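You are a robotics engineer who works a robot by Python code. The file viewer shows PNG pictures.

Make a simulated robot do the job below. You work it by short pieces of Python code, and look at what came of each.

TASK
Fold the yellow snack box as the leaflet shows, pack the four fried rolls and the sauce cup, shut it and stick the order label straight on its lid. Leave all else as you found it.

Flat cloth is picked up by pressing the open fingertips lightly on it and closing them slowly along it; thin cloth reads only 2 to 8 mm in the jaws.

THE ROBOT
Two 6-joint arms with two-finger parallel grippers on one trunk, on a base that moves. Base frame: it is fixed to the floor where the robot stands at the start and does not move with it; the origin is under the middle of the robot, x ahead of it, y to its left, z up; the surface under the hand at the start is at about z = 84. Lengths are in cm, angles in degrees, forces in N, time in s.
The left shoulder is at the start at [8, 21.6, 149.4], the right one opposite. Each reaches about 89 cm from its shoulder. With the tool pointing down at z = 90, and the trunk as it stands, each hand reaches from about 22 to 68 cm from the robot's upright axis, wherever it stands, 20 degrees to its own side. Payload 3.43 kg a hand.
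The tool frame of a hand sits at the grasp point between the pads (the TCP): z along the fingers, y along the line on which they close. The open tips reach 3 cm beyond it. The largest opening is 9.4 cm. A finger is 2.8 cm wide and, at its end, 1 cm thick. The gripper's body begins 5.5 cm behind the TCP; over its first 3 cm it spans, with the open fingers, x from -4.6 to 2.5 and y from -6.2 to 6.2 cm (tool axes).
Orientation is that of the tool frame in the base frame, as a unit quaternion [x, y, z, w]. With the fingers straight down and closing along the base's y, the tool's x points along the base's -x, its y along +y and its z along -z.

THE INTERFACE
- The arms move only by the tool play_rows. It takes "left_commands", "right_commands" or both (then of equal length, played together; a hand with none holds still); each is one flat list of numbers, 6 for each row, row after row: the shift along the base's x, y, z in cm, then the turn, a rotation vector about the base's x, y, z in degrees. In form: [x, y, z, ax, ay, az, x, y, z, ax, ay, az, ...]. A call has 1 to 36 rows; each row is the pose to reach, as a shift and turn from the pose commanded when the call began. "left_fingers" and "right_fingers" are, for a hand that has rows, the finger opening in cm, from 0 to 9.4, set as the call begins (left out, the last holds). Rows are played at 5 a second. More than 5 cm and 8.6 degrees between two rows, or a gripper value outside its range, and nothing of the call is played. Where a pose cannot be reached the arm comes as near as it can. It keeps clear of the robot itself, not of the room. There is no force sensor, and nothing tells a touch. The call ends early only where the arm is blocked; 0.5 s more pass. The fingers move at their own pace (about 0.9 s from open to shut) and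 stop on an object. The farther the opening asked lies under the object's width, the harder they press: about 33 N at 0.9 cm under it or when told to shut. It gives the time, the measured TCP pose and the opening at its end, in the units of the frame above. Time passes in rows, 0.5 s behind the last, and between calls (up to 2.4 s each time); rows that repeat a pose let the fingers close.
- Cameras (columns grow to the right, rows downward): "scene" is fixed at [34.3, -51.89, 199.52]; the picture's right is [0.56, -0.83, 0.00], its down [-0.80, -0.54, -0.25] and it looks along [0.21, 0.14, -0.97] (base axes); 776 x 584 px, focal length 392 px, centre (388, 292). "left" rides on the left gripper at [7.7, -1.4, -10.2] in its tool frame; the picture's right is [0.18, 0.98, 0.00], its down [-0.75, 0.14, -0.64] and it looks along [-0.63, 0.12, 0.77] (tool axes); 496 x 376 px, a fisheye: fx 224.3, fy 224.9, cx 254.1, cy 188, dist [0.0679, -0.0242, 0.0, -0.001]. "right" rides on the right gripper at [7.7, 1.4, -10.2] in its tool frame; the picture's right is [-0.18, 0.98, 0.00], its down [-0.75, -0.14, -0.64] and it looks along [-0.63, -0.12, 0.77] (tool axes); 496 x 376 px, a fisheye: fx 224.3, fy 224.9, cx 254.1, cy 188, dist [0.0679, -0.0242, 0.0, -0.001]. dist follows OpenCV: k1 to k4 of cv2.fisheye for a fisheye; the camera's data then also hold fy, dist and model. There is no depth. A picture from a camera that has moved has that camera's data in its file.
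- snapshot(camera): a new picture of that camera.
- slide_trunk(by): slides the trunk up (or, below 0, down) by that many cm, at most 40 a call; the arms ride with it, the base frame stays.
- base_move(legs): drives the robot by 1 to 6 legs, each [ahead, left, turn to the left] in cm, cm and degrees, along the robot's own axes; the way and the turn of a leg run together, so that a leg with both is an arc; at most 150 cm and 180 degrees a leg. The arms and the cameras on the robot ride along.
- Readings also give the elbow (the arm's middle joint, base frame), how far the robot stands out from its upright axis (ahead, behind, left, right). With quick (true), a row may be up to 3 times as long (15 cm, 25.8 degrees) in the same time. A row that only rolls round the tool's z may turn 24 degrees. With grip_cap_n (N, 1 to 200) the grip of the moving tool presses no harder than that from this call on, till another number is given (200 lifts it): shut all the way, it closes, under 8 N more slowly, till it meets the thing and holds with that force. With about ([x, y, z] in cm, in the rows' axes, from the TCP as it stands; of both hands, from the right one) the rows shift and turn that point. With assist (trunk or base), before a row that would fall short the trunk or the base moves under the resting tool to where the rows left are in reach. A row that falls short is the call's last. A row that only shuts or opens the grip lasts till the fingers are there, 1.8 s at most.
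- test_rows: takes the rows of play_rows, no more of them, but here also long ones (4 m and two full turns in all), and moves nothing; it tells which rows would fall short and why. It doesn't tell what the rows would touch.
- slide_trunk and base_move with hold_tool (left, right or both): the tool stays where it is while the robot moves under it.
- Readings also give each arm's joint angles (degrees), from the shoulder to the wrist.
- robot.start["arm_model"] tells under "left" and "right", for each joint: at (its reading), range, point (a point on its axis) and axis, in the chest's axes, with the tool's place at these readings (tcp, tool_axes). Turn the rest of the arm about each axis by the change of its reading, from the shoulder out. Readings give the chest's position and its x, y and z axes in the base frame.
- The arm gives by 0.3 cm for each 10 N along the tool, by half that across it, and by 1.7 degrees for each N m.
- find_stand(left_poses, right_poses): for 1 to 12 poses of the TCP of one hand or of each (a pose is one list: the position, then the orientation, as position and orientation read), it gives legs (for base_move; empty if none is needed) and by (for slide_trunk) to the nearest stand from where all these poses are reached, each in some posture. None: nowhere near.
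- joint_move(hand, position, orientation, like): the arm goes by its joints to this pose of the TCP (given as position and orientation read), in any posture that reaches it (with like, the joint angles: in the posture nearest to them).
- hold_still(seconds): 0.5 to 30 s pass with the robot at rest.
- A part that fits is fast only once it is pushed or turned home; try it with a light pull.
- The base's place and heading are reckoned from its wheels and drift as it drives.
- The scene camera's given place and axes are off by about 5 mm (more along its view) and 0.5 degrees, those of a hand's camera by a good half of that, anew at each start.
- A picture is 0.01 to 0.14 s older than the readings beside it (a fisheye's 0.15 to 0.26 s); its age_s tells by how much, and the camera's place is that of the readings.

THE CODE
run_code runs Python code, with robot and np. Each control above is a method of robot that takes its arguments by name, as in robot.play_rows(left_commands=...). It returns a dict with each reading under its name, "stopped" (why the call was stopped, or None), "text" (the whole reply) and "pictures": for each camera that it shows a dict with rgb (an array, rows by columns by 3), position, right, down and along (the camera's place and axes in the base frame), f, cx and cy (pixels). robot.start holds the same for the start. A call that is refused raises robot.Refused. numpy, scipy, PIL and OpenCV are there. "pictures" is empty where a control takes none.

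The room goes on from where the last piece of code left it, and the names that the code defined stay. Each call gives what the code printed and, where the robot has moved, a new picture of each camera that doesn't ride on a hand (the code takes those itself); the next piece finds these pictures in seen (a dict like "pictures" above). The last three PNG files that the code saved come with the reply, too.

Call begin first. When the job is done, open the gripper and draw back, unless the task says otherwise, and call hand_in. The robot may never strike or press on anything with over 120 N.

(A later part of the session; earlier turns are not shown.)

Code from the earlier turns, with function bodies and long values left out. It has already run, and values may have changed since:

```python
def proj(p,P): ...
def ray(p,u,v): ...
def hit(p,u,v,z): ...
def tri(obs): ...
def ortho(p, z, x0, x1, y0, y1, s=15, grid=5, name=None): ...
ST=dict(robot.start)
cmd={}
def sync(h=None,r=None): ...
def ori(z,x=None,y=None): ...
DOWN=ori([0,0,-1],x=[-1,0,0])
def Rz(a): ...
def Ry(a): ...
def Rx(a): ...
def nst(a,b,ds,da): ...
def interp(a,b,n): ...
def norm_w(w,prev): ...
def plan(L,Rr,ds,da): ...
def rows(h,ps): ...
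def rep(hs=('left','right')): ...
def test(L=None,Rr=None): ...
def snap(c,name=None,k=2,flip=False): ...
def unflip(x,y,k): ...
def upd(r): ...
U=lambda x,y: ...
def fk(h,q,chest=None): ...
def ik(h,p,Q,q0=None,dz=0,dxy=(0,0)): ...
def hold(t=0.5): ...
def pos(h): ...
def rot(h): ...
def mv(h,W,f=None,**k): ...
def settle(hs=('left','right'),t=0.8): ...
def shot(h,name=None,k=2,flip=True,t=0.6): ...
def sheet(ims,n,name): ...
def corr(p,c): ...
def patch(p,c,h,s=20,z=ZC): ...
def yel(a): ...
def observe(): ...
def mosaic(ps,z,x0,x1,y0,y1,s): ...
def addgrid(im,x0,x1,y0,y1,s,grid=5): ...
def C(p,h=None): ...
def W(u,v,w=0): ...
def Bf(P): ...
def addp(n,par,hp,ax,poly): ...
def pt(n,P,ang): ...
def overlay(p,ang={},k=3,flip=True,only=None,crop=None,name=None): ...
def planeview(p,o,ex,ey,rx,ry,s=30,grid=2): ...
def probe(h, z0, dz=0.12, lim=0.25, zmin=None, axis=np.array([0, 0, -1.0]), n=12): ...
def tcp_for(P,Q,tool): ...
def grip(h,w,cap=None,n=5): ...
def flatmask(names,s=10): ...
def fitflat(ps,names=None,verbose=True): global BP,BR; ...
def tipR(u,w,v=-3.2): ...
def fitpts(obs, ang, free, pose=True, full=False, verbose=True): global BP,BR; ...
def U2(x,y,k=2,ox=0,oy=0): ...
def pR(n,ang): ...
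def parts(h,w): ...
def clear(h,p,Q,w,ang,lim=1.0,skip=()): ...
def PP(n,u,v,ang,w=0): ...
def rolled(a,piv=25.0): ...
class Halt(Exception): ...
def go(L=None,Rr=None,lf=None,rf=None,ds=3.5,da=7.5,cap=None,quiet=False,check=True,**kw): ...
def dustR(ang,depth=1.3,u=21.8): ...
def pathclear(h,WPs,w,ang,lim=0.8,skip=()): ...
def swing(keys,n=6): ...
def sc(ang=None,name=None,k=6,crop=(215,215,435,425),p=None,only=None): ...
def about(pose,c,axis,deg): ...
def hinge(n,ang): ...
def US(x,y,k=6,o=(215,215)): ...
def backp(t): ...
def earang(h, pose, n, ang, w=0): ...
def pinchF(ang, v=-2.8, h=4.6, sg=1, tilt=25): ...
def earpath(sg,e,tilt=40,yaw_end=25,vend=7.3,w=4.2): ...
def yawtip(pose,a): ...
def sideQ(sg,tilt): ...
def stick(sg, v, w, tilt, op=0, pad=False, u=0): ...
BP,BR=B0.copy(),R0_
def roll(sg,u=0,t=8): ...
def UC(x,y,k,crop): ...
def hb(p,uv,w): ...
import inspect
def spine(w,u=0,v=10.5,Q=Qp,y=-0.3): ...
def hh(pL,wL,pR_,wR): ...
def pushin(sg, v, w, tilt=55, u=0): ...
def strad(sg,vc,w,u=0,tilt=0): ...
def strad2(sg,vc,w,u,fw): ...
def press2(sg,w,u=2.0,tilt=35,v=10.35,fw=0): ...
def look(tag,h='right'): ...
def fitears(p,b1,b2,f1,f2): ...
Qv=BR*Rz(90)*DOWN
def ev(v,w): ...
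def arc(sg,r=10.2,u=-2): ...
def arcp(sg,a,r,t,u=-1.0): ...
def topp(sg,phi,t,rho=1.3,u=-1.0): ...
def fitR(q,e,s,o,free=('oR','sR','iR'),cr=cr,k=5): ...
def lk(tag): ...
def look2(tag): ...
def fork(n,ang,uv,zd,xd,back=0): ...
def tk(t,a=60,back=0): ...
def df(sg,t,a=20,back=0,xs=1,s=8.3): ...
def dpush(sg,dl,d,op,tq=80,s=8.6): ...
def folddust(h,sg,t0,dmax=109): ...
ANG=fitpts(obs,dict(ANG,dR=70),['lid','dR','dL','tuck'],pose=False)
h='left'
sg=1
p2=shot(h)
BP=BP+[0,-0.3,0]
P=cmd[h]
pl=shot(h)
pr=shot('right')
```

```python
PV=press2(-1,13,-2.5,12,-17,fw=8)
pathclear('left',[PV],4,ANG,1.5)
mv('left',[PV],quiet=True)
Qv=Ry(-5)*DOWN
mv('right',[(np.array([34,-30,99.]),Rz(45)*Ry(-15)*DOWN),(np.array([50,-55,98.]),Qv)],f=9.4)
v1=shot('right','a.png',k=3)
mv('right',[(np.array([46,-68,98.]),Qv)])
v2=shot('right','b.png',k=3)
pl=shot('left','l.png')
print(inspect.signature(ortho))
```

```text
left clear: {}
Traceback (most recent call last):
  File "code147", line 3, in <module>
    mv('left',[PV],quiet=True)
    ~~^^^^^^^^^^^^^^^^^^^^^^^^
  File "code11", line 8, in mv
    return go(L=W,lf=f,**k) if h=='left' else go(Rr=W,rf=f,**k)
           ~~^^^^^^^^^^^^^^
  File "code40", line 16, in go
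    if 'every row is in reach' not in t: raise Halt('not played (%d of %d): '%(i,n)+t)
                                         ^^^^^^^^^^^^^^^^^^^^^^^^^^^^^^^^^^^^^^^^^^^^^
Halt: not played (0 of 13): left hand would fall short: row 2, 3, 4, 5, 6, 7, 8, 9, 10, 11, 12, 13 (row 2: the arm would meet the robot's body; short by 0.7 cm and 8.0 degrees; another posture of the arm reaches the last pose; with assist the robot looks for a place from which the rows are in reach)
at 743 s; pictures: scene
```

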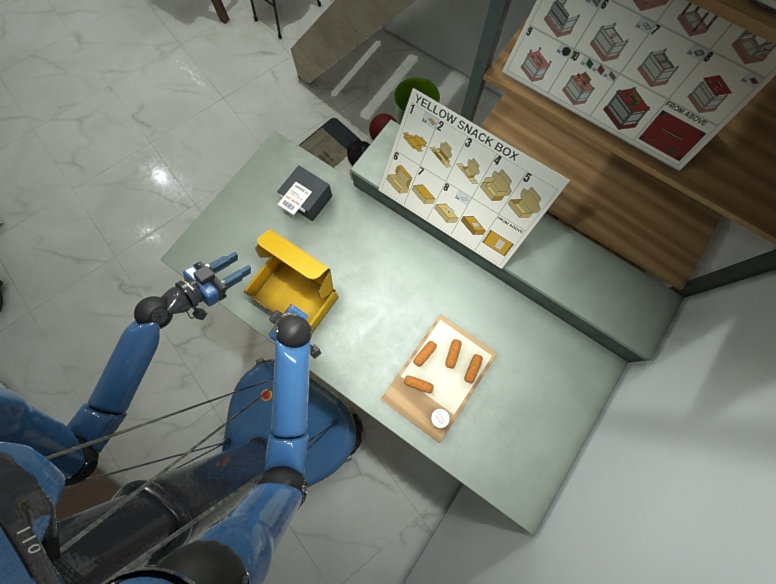

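```python
rep(['left'])
WP=[(np.array([42,3,103.]),cmd['left'][1]),(np.array([42,4,101.]),Ry(-30)*DOWN),PV]
pathclear('left',WP,4,ANG,1.5)
mv('left',WP,quiet=True)
Qv=Ry(-5)*DOWN
mv('right',[(np.array([34,-30,99.]),Rz(45)*Ry(-15)*DOWN),(np.array([50,-55,98.]),Qv)],f=9.4)
v1=shot('right','a.png',k=3)
mv('right',[(np.array([46,-68,98.]),Qv)])
v2=shot('right','b.png',k=3)
pl=shot('left','l.png')
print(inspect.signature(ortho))
```

```text
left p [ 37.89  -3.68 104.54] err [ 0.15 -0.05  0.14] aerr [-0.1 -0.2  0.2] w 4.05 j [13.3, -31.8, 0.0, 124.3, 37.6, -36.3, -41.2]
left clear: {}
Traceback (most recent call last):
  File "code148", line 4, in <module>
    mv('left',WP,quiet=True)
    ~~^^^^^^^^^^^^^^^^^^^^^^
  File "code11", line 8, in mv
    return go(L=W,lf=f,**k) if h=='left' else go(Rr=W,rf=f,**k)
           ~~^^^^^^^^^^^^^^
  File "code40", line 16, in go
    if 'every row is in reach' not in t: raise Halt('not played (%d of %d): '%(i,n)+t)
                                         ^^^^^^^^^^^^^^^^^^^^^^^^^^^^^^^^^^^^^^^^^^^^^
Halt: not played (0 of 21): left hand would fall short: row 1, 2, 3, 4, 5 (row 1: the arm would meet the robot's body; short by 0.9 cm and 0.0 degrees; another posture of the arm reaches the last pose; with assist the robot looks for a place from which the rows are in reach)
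at 743 s; pictures: scene
```

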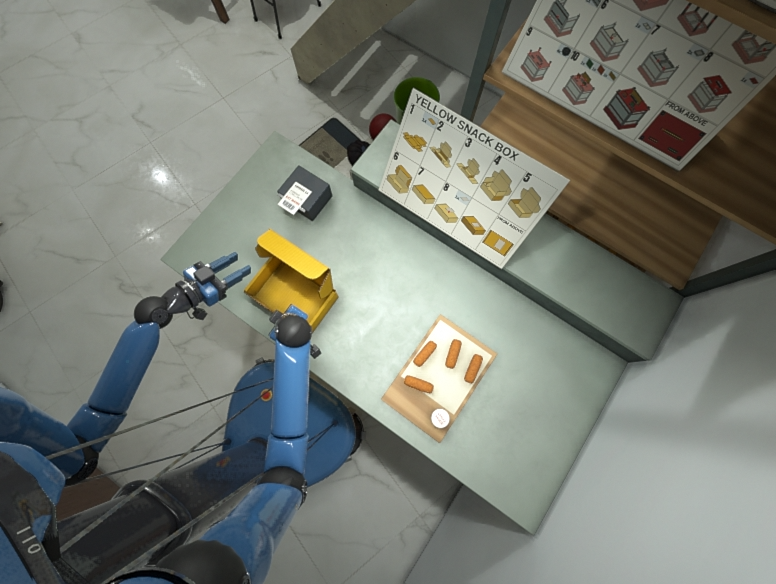

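```python
c0=cmd['left']
for WP in ([(c0[0]+[1,0,-1.5],Rz(-5)*Ry(-35)*DOWN),(np.array([40,3,101.]),Ry(-20)*DOWN),PV],):
    a={'left_commands':rows('left',plan(WP,None,3.5,7.5)['left'])};print(robot.test_rows(**a)['text'])
    pathclear('left',WP,4,ANG,1.5)
mv('left',WP,quiet=True)
Qv=Ry(-5)*DOWN
mv('right',[(np.array([34,-30,99.]),Rz(45)*Ry(-15)*DOWN),(np.array([50,-55,98.]),Qv)],f=9.4)
v1=shot('right','a.png',k=3)
mv('right',[(np.array([46,-68,98.]),Qv)])
v2=shot('right','b.png',k=3)
pl=shot('left','l.png')
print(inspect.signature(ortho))
```

```text
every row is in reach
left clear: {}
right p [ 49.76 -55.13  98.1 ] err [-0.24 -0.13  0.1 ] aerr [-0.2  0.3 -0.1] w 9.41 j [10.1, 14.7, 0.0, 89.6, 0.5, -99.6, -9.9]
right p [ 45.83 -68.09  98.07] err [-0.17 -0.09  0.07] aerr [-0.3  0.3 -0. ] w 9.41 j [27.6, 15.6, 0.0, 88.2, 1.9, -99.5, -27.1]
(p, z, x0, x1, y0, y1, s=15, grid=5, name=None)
at 754 s; pictures: scene, a.png, b.png, l.png
```

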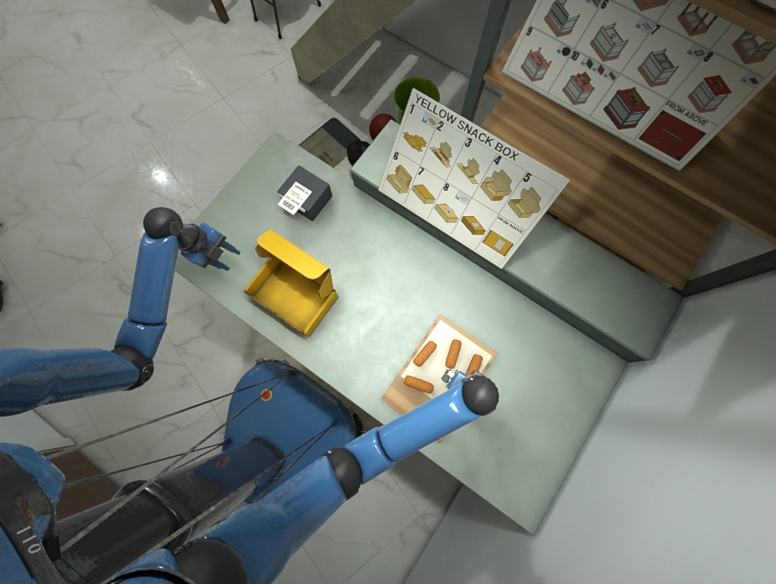

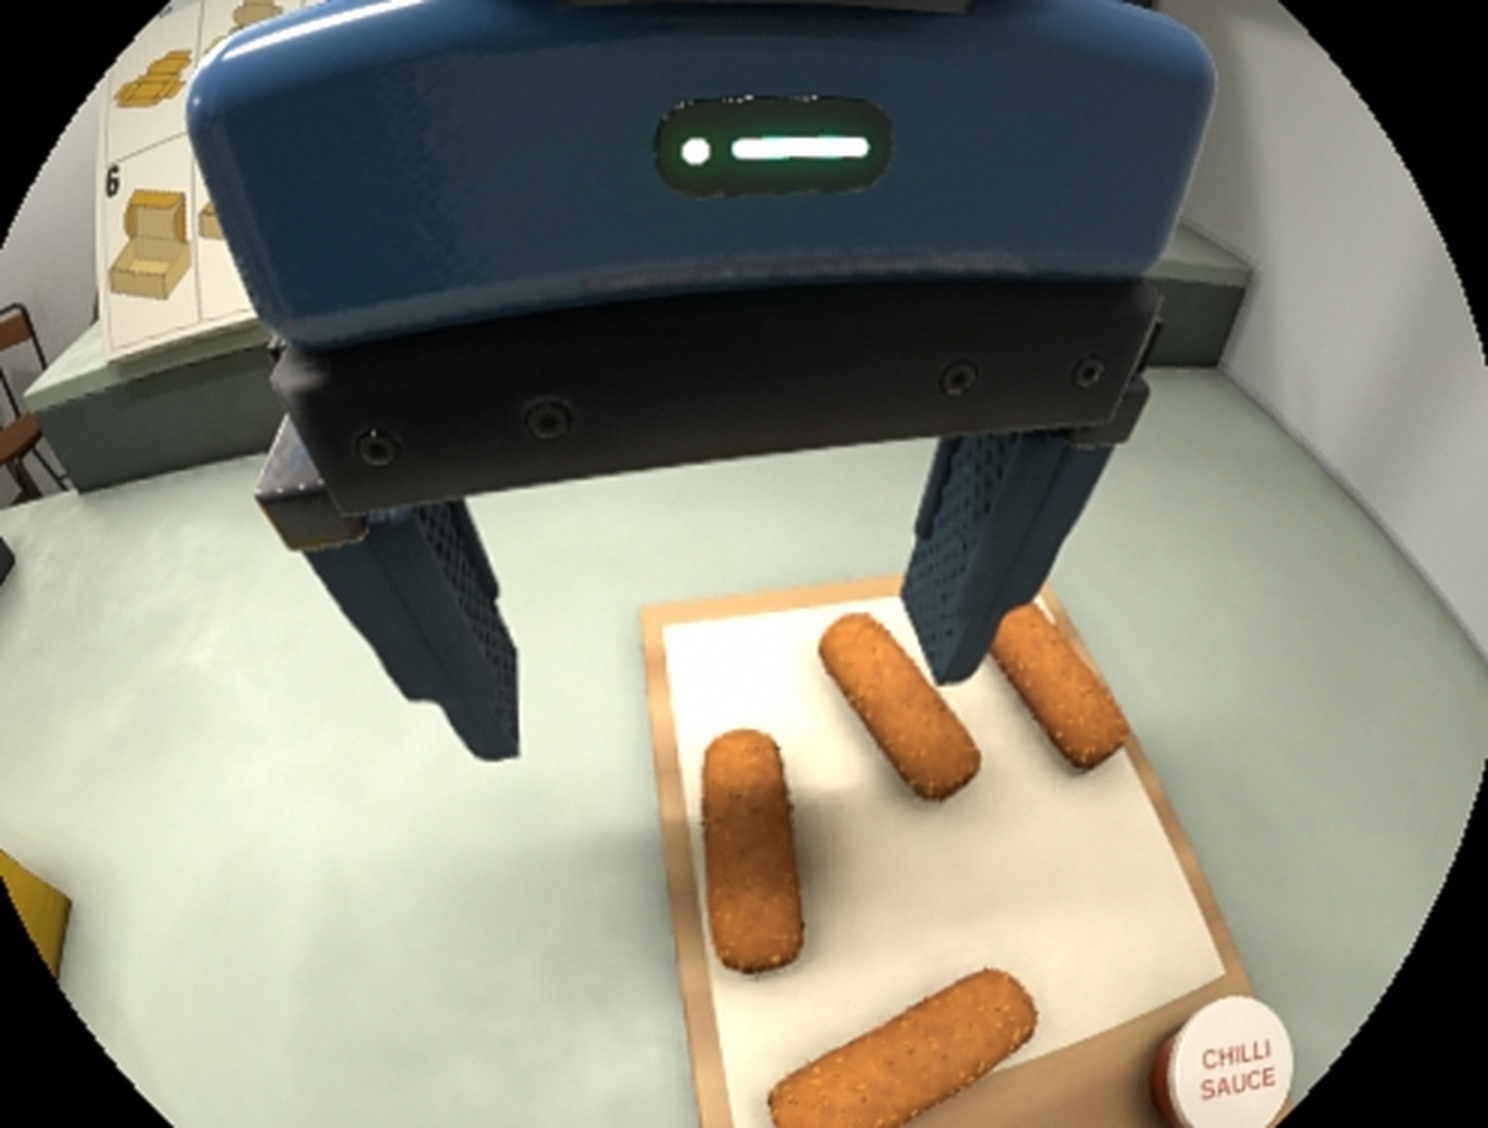

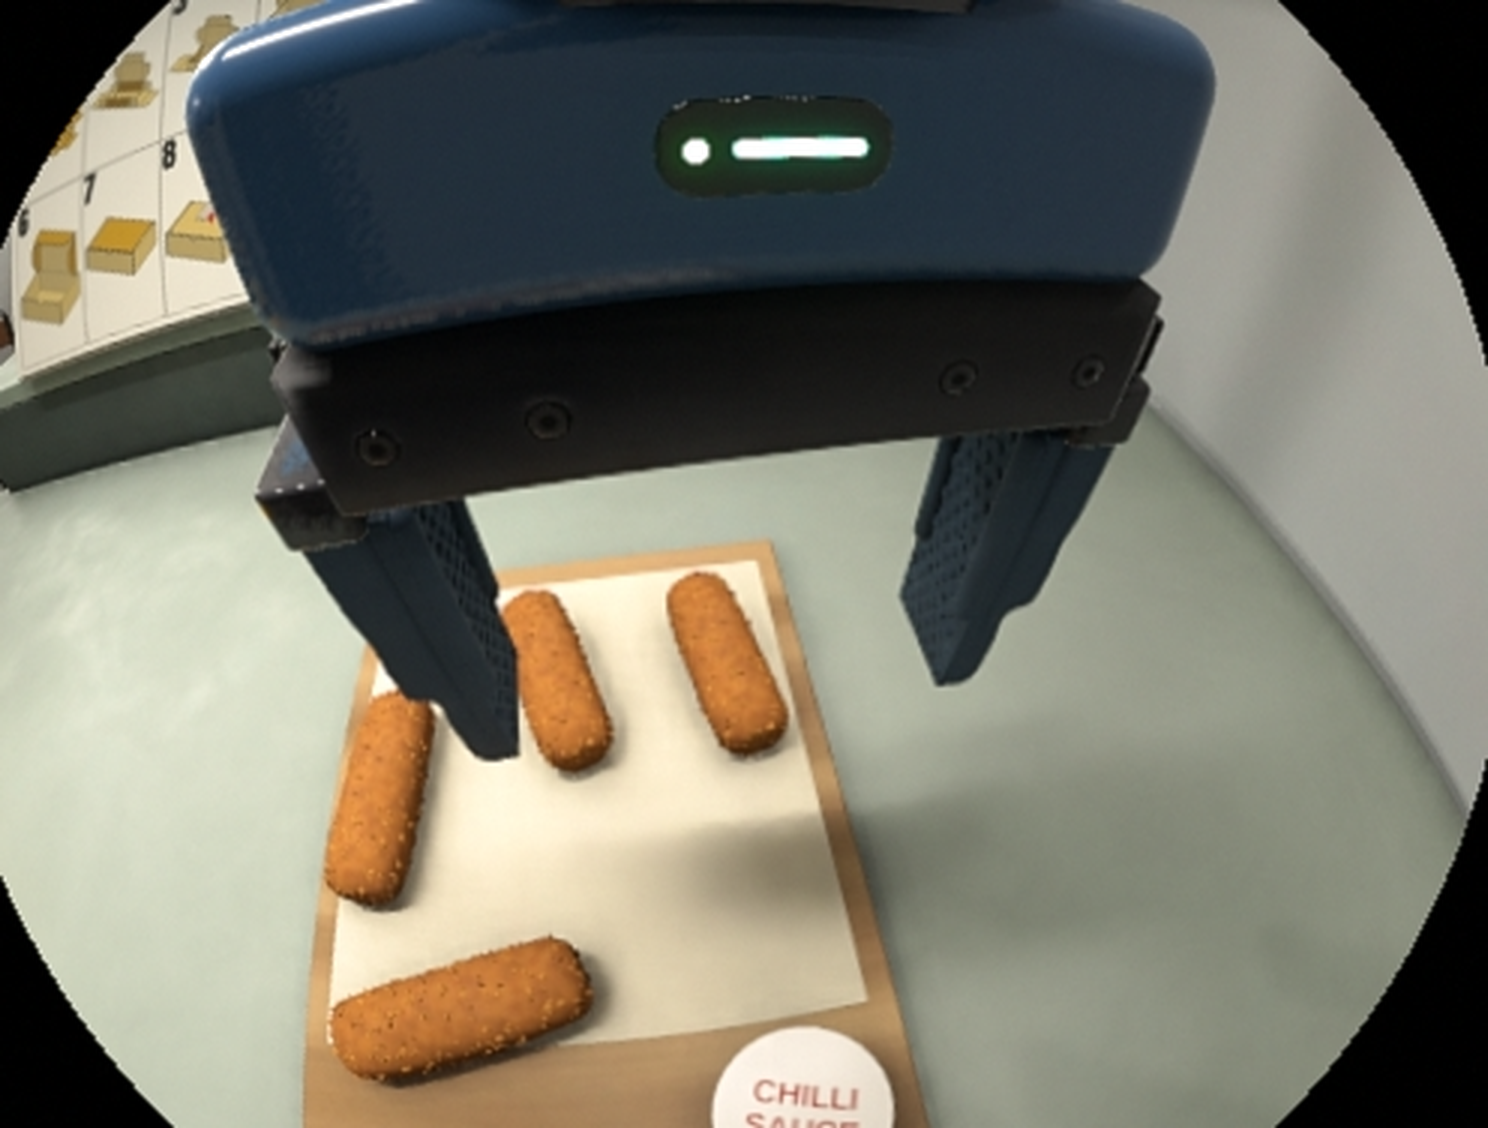

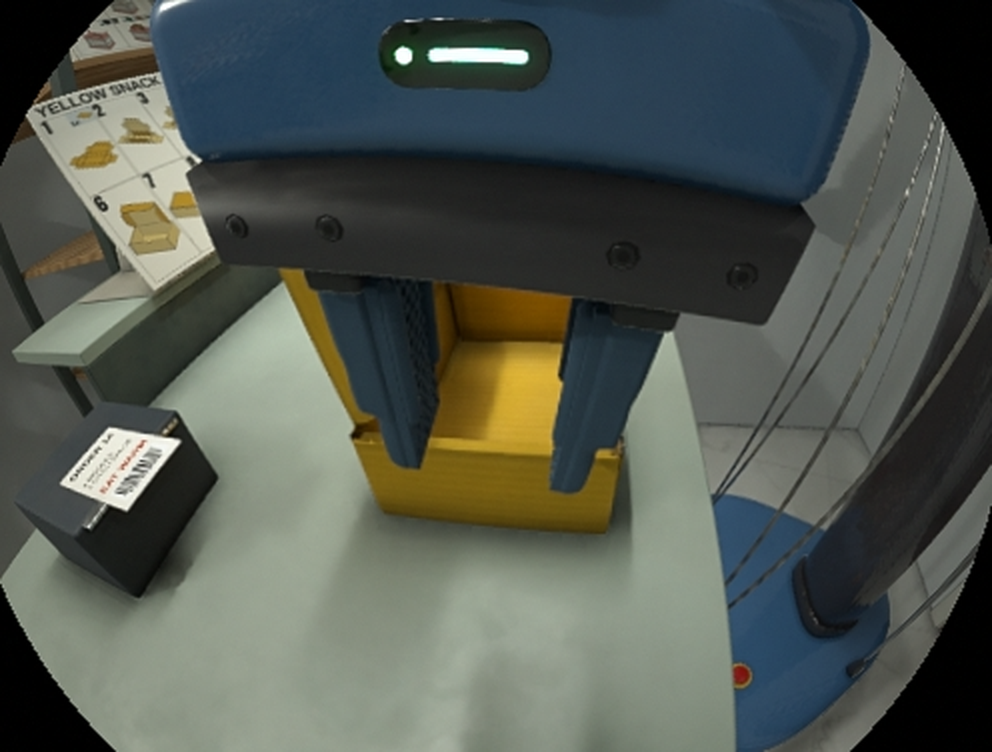

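```python
V1=C(v1);V2=C(v2);plabel2=pl
for a,b,n in (((1224,973),(866,1000),'paper corner'),((1237,1057),(805,1092),'CHILLI text'),((1238,1083),(805,1124),'SAUCE')):
    X,e=tri([(V1,*U2(*a,3)),(V2,*U2(*b,3))]);print(n,np.round(X,2),np.round(e,1))
i1=ortho(V1,86.3,32,62,-74,-50,s=30,grid=2);i2=ortho(V2,86.3,32,62,-74,-50,s=30,grid=2)
sheet([i1,i2],2,'a.png')
```

```text
paper corner [ 39.45 -71.37  85.19] [0. 0.]
CHILLI text [ 36.97 -68.55  87.88] [1.  1.1]
SAUCE [ 36.12 -68.39  87.69] [0.8 0.9]
at 754 s; pictures: a.png
```

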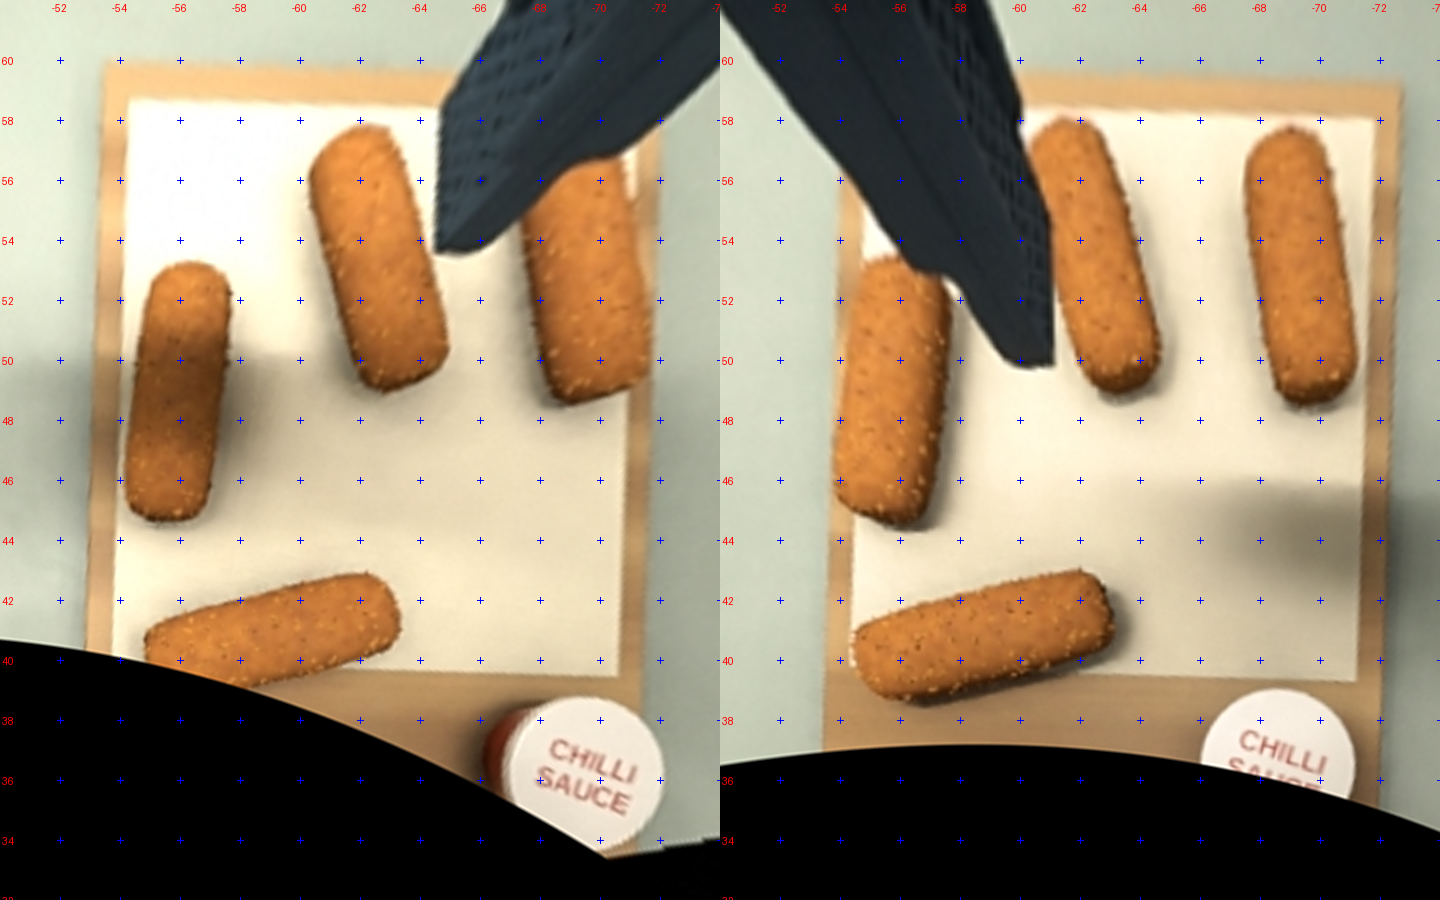

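```python
R_=C(pr)
obs=[(R_,'oR',(-7.25,-17.85),U2(795,942,3)),(R_,'oR',(-7.25,-10.95),U2(787,1092,3)),(R_,'oR',(7.25,-10.95),U2(1243,931,3)),(R_,'oR',(7.25,-17.85),U2(1341,764,3)),(R_,'F',(-13.95,10.55),U2(672,511,3)),(R_,'B',(14.1,10.55),U2(980,487,3)),(R_,'dR',(25.25,-15.65),U2(1380,231,3))]
ANG=fitpts(obs,ANG,['F','lid'])
ROLLS={'A':((48.85,-55.93),-5.7),'B':((53.25,-62.45),11.3),'C':((52.95,-69.35),6.9),'D':((40.85,-58.95),102.2)}
GP=[0,0,2.35];TIL=22
def rq(yaw): return Rz(yaw)*Ry(-TIL)*DOWN
def rpose(n,dz=0):
    (x,y),yw=ROLLS[n];Q=rq(yw);return (tcp_for([x,y,86.6+dz],Q,GP),Q)
def bpose(u,v,w):
    Q=BR*rq(0);return (tcp_for(W(u,v,w),Q,GP),Q)
for v in (6.7,2.4,-6.7):
    print(v,[clear('right',*bpose(u,v,w),3.4,ANG,1.0) for u,w in ((-4.5,11),(-1.5,7.5),(1.4,3),(2.4,1.6))])
mv('right',[rpose('A',8),rpose('A',4.0)],f=5.2)
p=shot('right','a.png',k=3);ortho(C(p),86.6,40,58,-63,-49,s=40,grid=1,name='b.png')
```

```text
fit {'F': np.float64(88.0), 'lid': np.float64(-2.3)} [ 41.83 -14.32  84.11] [-0.59  0.   -0.  ] res [0.2 0.8 0.7 1.1 0.6 1.8 1.1]
6.7 [[], ['tip+/sL 0.7', 'tip+/iL 0.7'], ['fin+/eFL 0.7', 'fin+/eBL 0.8', 'fin+/oL 0.9', 'fin+/sL 0.2', 'tip+/iL 0.7', 'fin+/iL 0.2'], ['tip+/base 0.4', 'tip-/base 0.4', 'fin+/eFL 0.7', 'fin+/eBL 0.8', 'fin+/oL 0.8', 'body/oL 0.8', 'fin+/sL 0.2', 'body/sL 0.8', 'tip+/iL 0.7', 'fin+/iL 0.2', 'body/iL 0.9', 'tip+/table 0.6', 'tip-/table 0.6']]
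2.4 [[], [], [], ['tip+/base 0.4', 'tip-/base 0.4', 'tip+/table 0.6', 'tip-/table 0.6']]
-6.7 [[], ['tip-/sR 0.7', 'tip-/iR 0.7'], ['fin-/eFR 0.8', 'fin-/eBR 0.5', 'fin-/oR 0.9', 'fin-/sR 0.2', 'tip-/iR 0.7', 'fin-/iR 0.2'], ['tip+/base 0.4', 'tip-/base 0.4', 'fin-/eFR 0.8', 'fin-/eBR 0.5', 'fin-/oR 0.9', 'body/oR 0.8', 'fin-/sR 0.2', 'body/sR 0.8', 'tip-/iR 0.7', 'fin-/iR 0.2', 'body/iR 0.9', 'tip+/table 0.6', 'tip-/table 0.6']]
right p [ 47.74 -55.82  92.87] err [-0.23  0.02  0.09] aerr [-0.   0.2 -0. ] w 5.15 j [12.2, 1.9, 0.0, 93.9, 2.4, -74.1, -6.6]
at 757 s; pictures: scene, a.png, b.png
```

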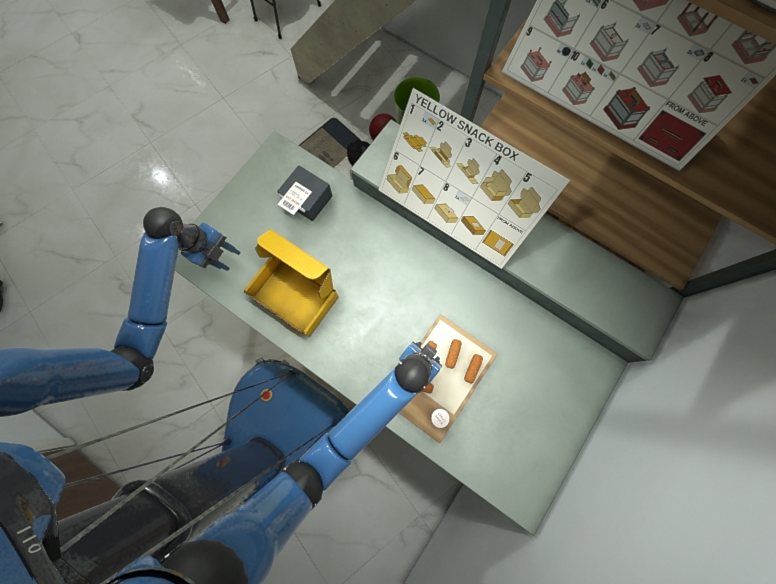

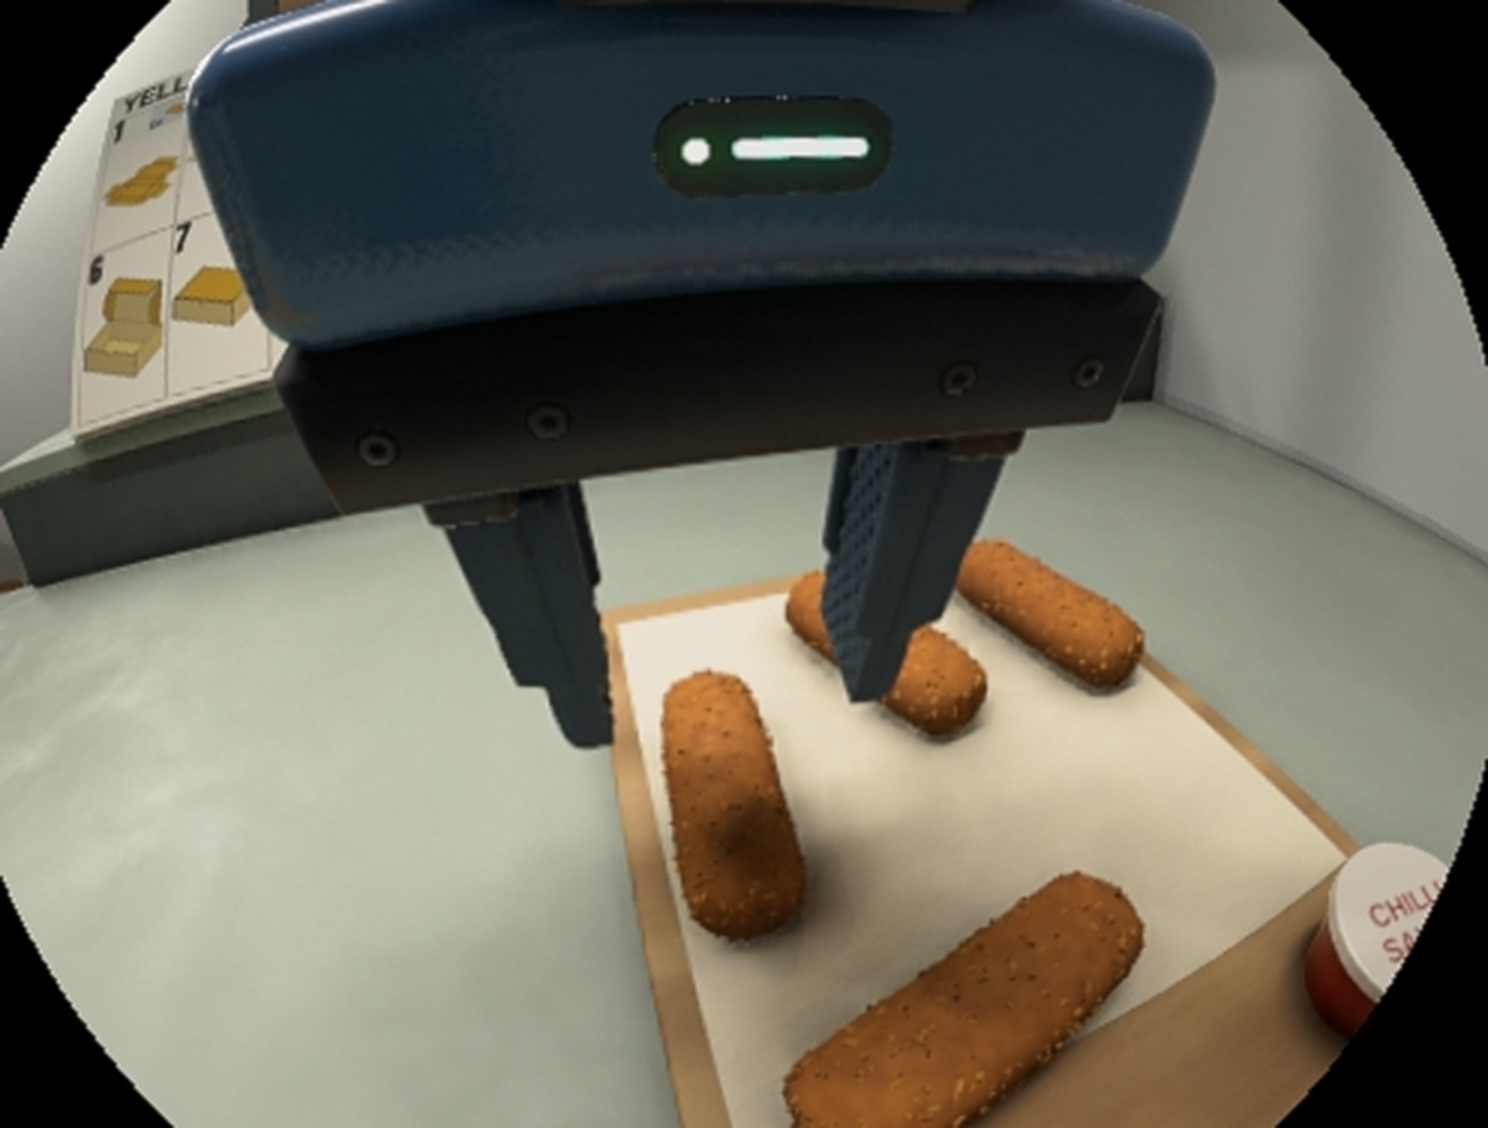

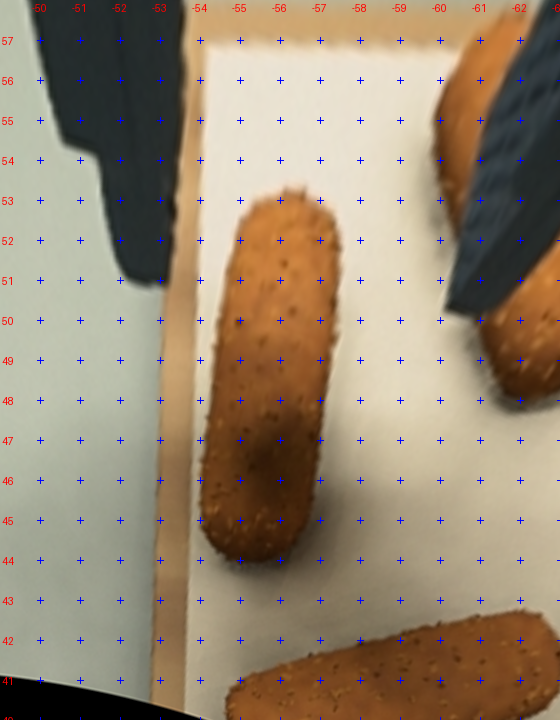

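```python
ROLLS['A']=((48.9,-55.88),-5.7)
def pick(n):
    mv('right',[rpose(n,1.0),rpose(n,-0.1)],ds=1.2)
    grip('right',0,cap=7,n=8)
    mv('right',[rpose(n,2)],ds=1,quiet=True);mv('right',[rpose(n,9)],quiet=True)
    print('held',ST['right_grip_width'])
pick('A')
p=shot('right','a.png',k=3)
```

```text
right p [ 47.78 -55.8   88.95] err [-0.24 -0.01  0.27] aerr [-0.   0.2 -0. ] w 5.15 j [12.4, 2.4, 0.0, 86.1, 2.5, -66.8, -7.1]
right width 2.97 t 762.0 
held 2.97
at 765 s; pictures: scene, a.png
```

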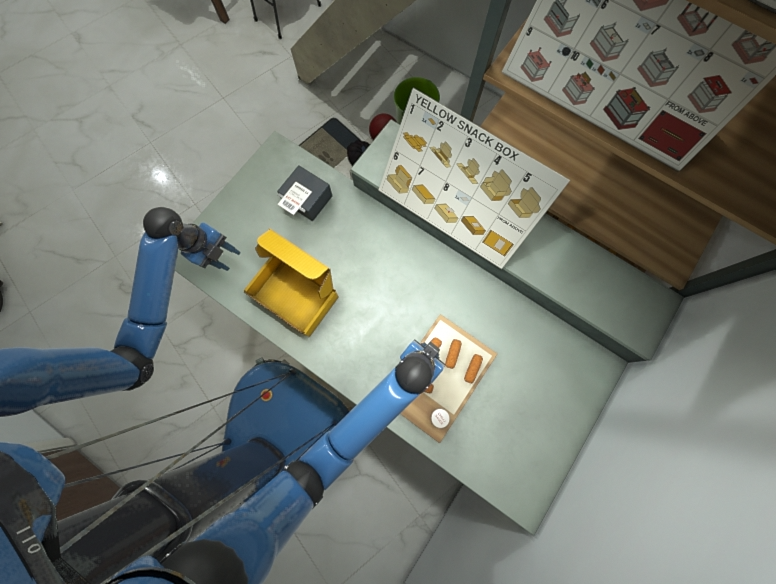

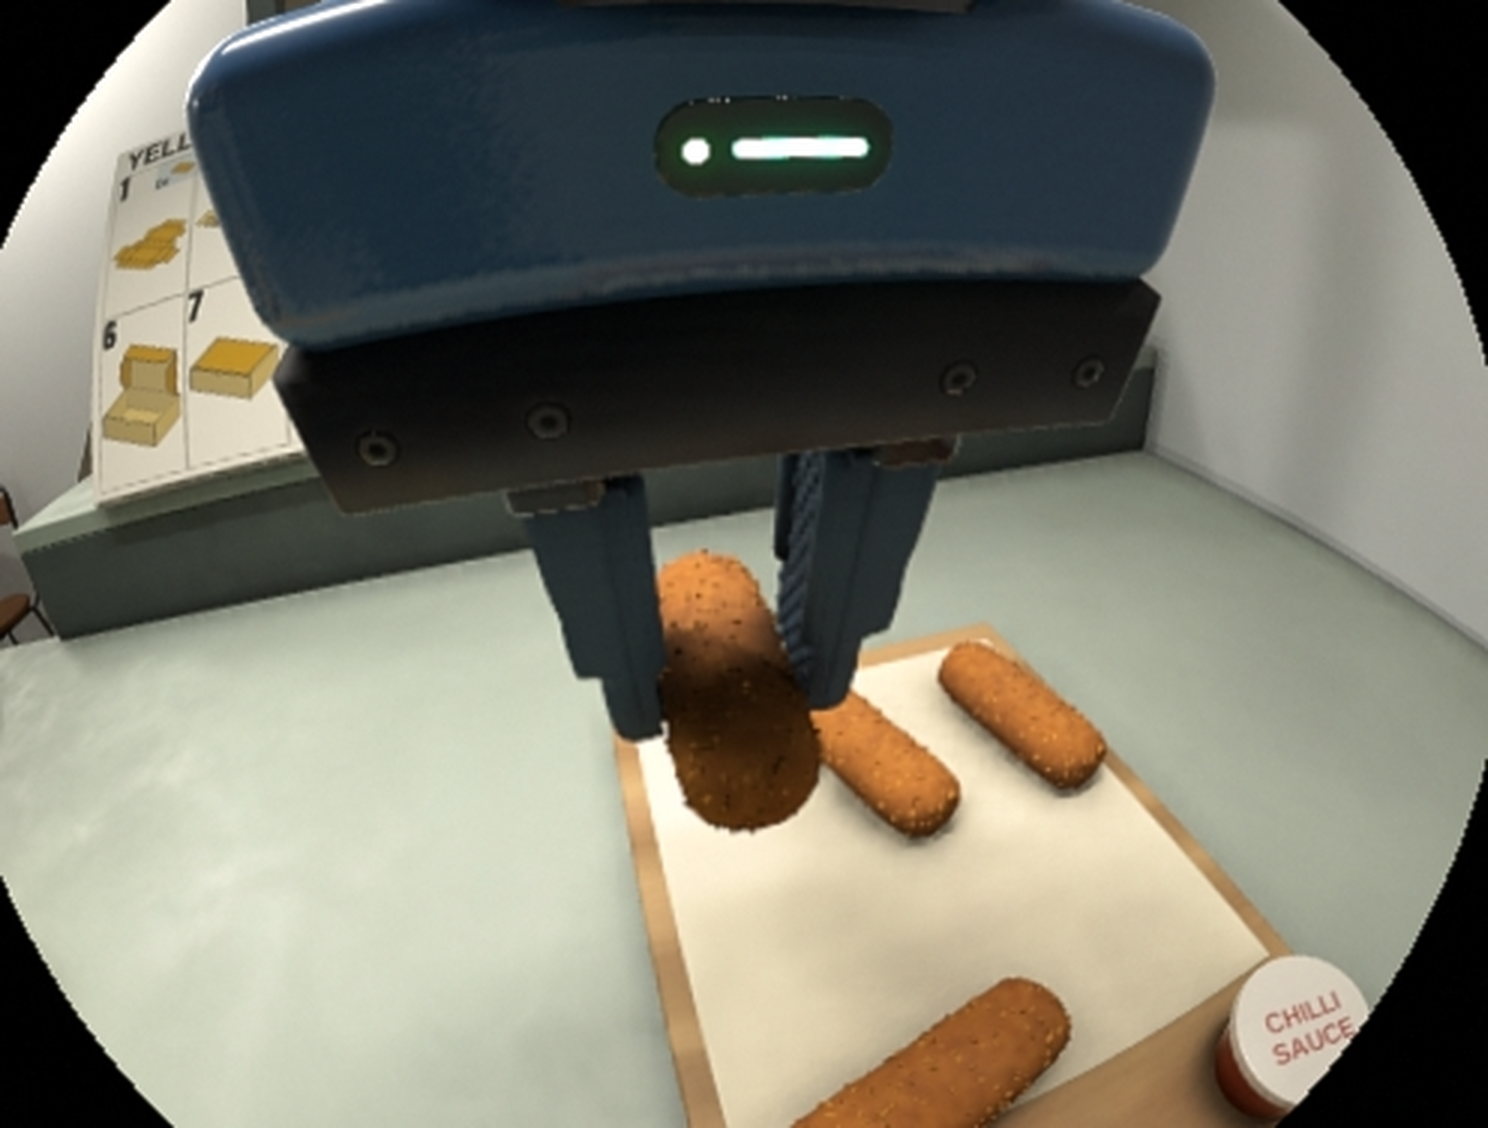

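```python
def place(v,u=2.3,look=True):
    mv('right',[bpose(-4.5,-18,11.5),bpose(-4.0,v,11.0),bpose(-1.5,v,7.0),bpose(1.2,v,3.2)],quiet=True)
    mv('right',[bpose(u,v,2.0),bpose(u,v,1.65)],ds=0.6)
    grip('right',3.4,n=4)
    mv('right',[bpose(u-1.3,v,5.0)],ds=1,quiet=True)
    mv('right',[bpose(-2.0,v,10.5)],quiet=True)
    return shot('right')
p=place(6.4)
overlay(C(p),ANG,k=3,only=['base','F'],name='a.png');sc(ANG,'s.png',crop=(195,195,415,405),only=['base'])
```

```text
Traceback (most recent call last):
  File "code153", line 8, in <module>
    p=place(6.4)
  File "code153", line 2, in place
    mv('right',[bpose(-4.5,-18,11.5),bpose(-4.0,v,11.0),bpose(-1.5,v,7.0),bpose(1.2,v,3.2)],quiet=True)
    ~~^^^^^^^^^^^^^^^^^^^^^^^^^^^^^^^^^^^^^^^^^^^^^^^^^^^^^^^^^^^^^^^^^^^^^^^^^^^^^^^^^^^^^^^^^^^^^^^^^
  File "code11", line 8, in mv
    return go(L=W,lf=f,**k) if h=='left' else go(Rr=W,rf=f,**k)
                                              ~~^^^^^^^^^^^^^^^
  File "code40", line 16, in go
    if 'every row is in reach' not in t: raise Halt('not played (%d of %d): '%(i,n)+t)
                                         ^^^^^^^^^^^^^^^^^^^^^^^^^^^^^^^^^^^^^^^^^^^^^
Halt: not played (0 of 19): right hand would fall short: row 15 (row 15: the arm would meet the robot's body; short by 1.0 cm and 0.0 degrees; another posture of the arm reaches the last pose; with assist the robot looks for a place from which the rows are in reach)
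at 765 s; pictures: scene
```

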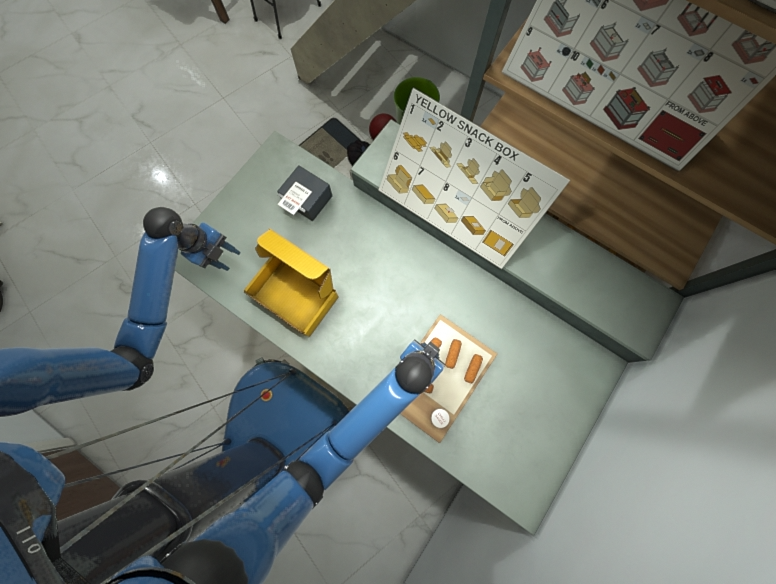

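```python
def place(v,u=2.3):
    mv('right',[bpose(-4.5,-18,11.5),bpose(-3.5,min(v,0),11.0),bpose(-1.2,v,7.5),bpose(1.2,v,3.2)],quiet=True)
    mv('right',[bpose(u,v,2.0),bpose(u,v,1.65)],ds=0.6)
    grip('right',3.4,n=4)
    mv('right',[bpose(u-1.3,v,5.0)],ds=1,quiet=True)
    mv('right',[bpose(-1.0,min(v,3),10.5)],quiet=True)
    return shot('right')
p=place(6.4)
overlay(C(p),ANG,k=3,only=['base','F'],name='a.png');sc(ANG,'s.png',crop=(195,195,415,405),only=['base'])
```

```text
right p [43.08 -7.98 88.28] err [-0.24 -0.04  0.34] aerr [-0.1  0.2 -0.1] w 2.97 j [-51.5, 28.1, 0.0, 48.4, -19.2, -64.2, 58.6]
right width 3.38 t 771.2
at 774 s; pictures: scene, a.png, s.png
```

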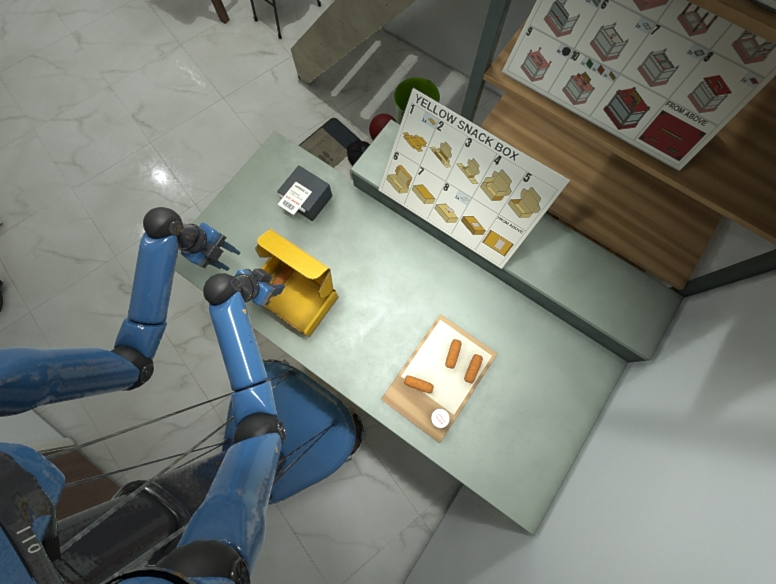

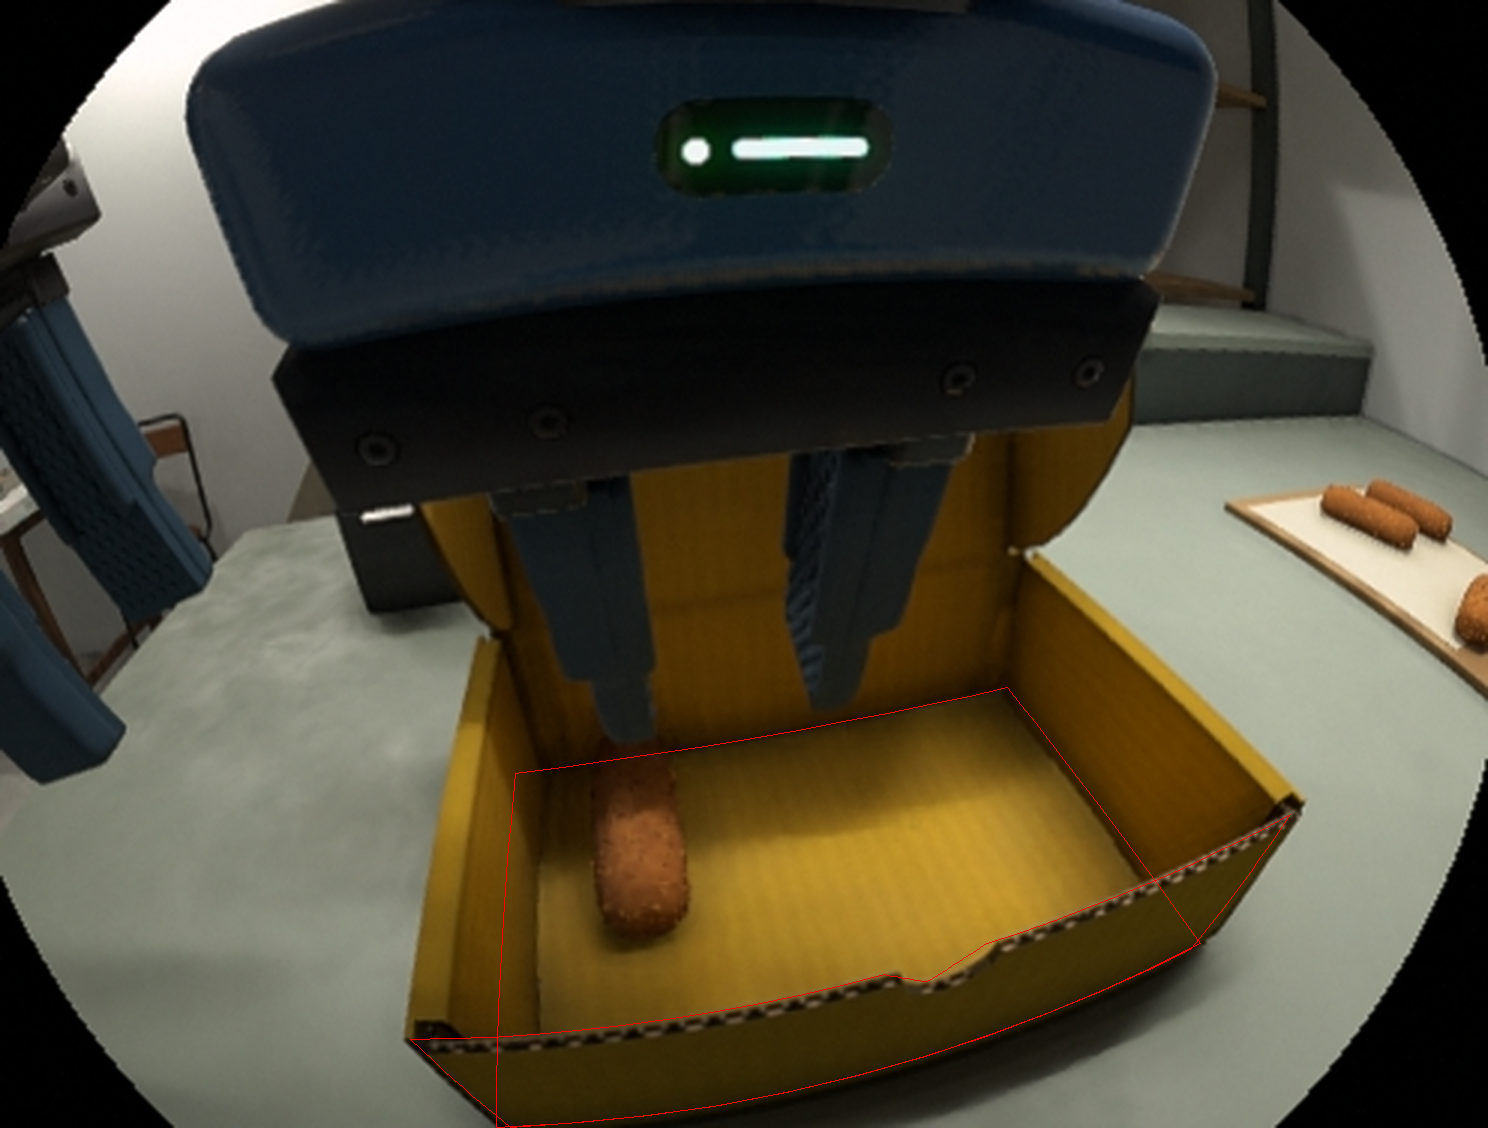

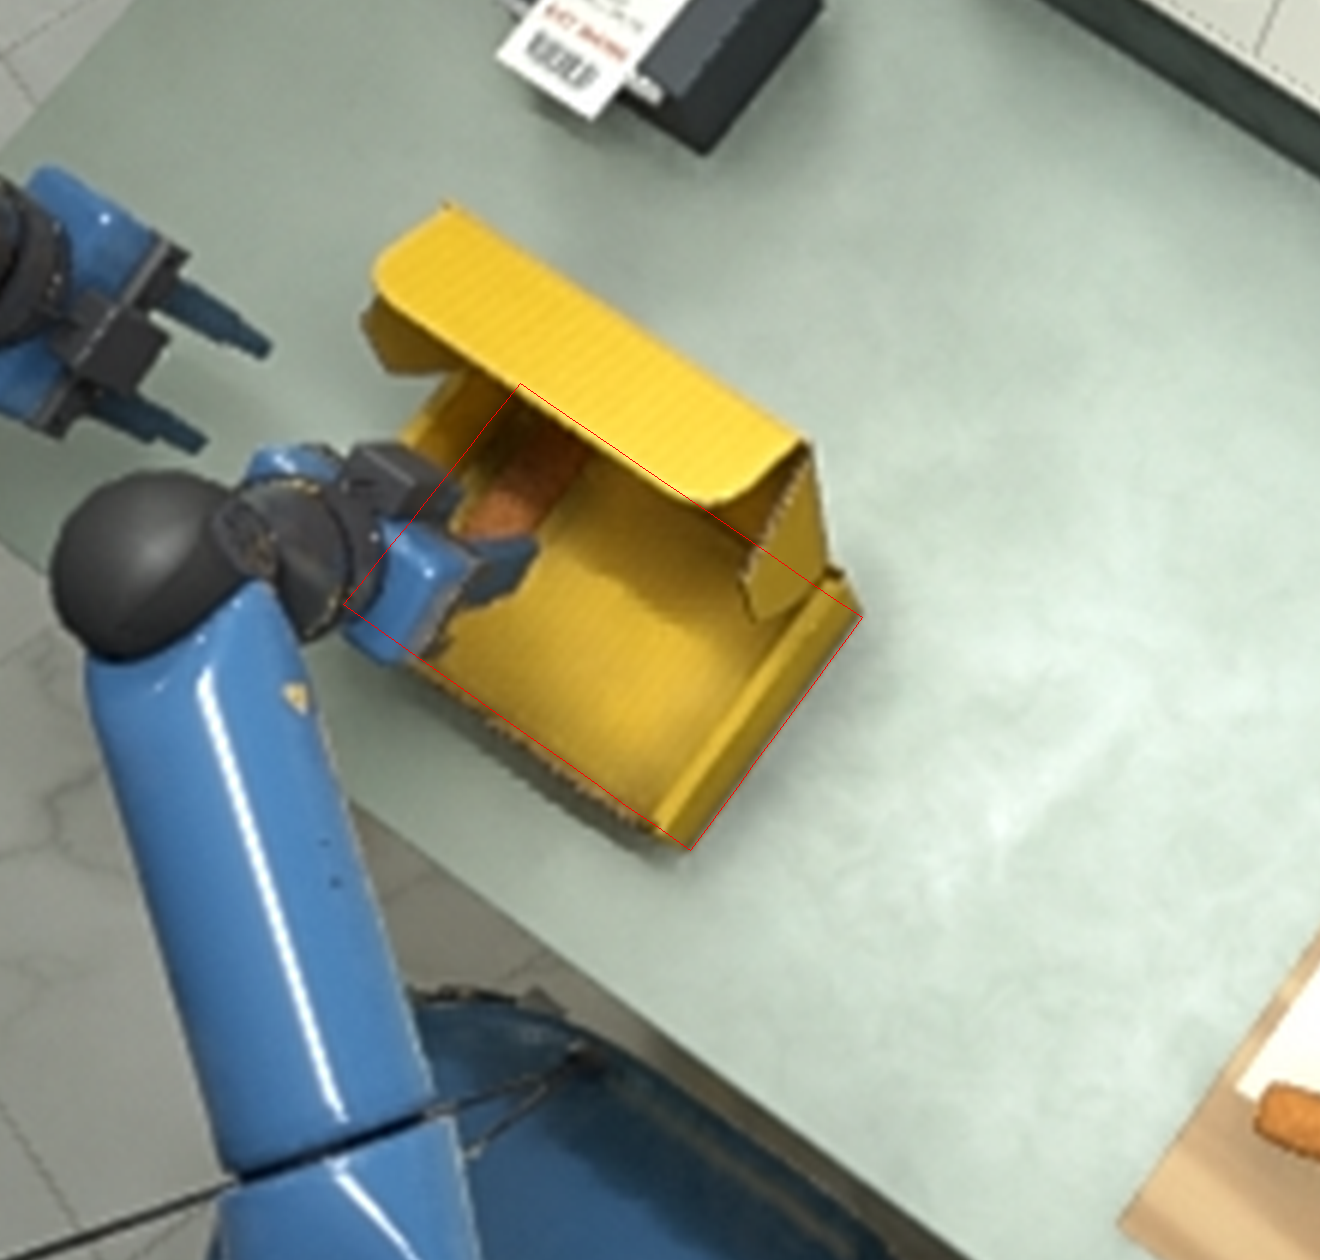

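```python
def topbox(p,w=1.6,name=None):
    im=planeview(C(p),W(0,0,w),BR.apply([0,-1,0]),BR.apply([1,0,0]),(-11,11),(-8,9),s=36,grid=2)
    if name: im.save(name)
    return im
i1=topbox(p)
def goto(n):
    mv('right',[bpose(-3.5,-2,11.5),bpose(-4.5,-18,11.5),rpose(n,9),rpose(n,4.0)],f=5.2,quiet=True)
    q=shot('right');(x,y),_=ROLLS[n]
    return ortho(C(q),86.65,round(x)-8,round(x)+9,round(y)-7,round(y)+7,s=36,grid=1)
i2=goto('B');sheet([i1,i2],2,'a.png')
```

```text
at 779 s; pictures: scene, a.png
```

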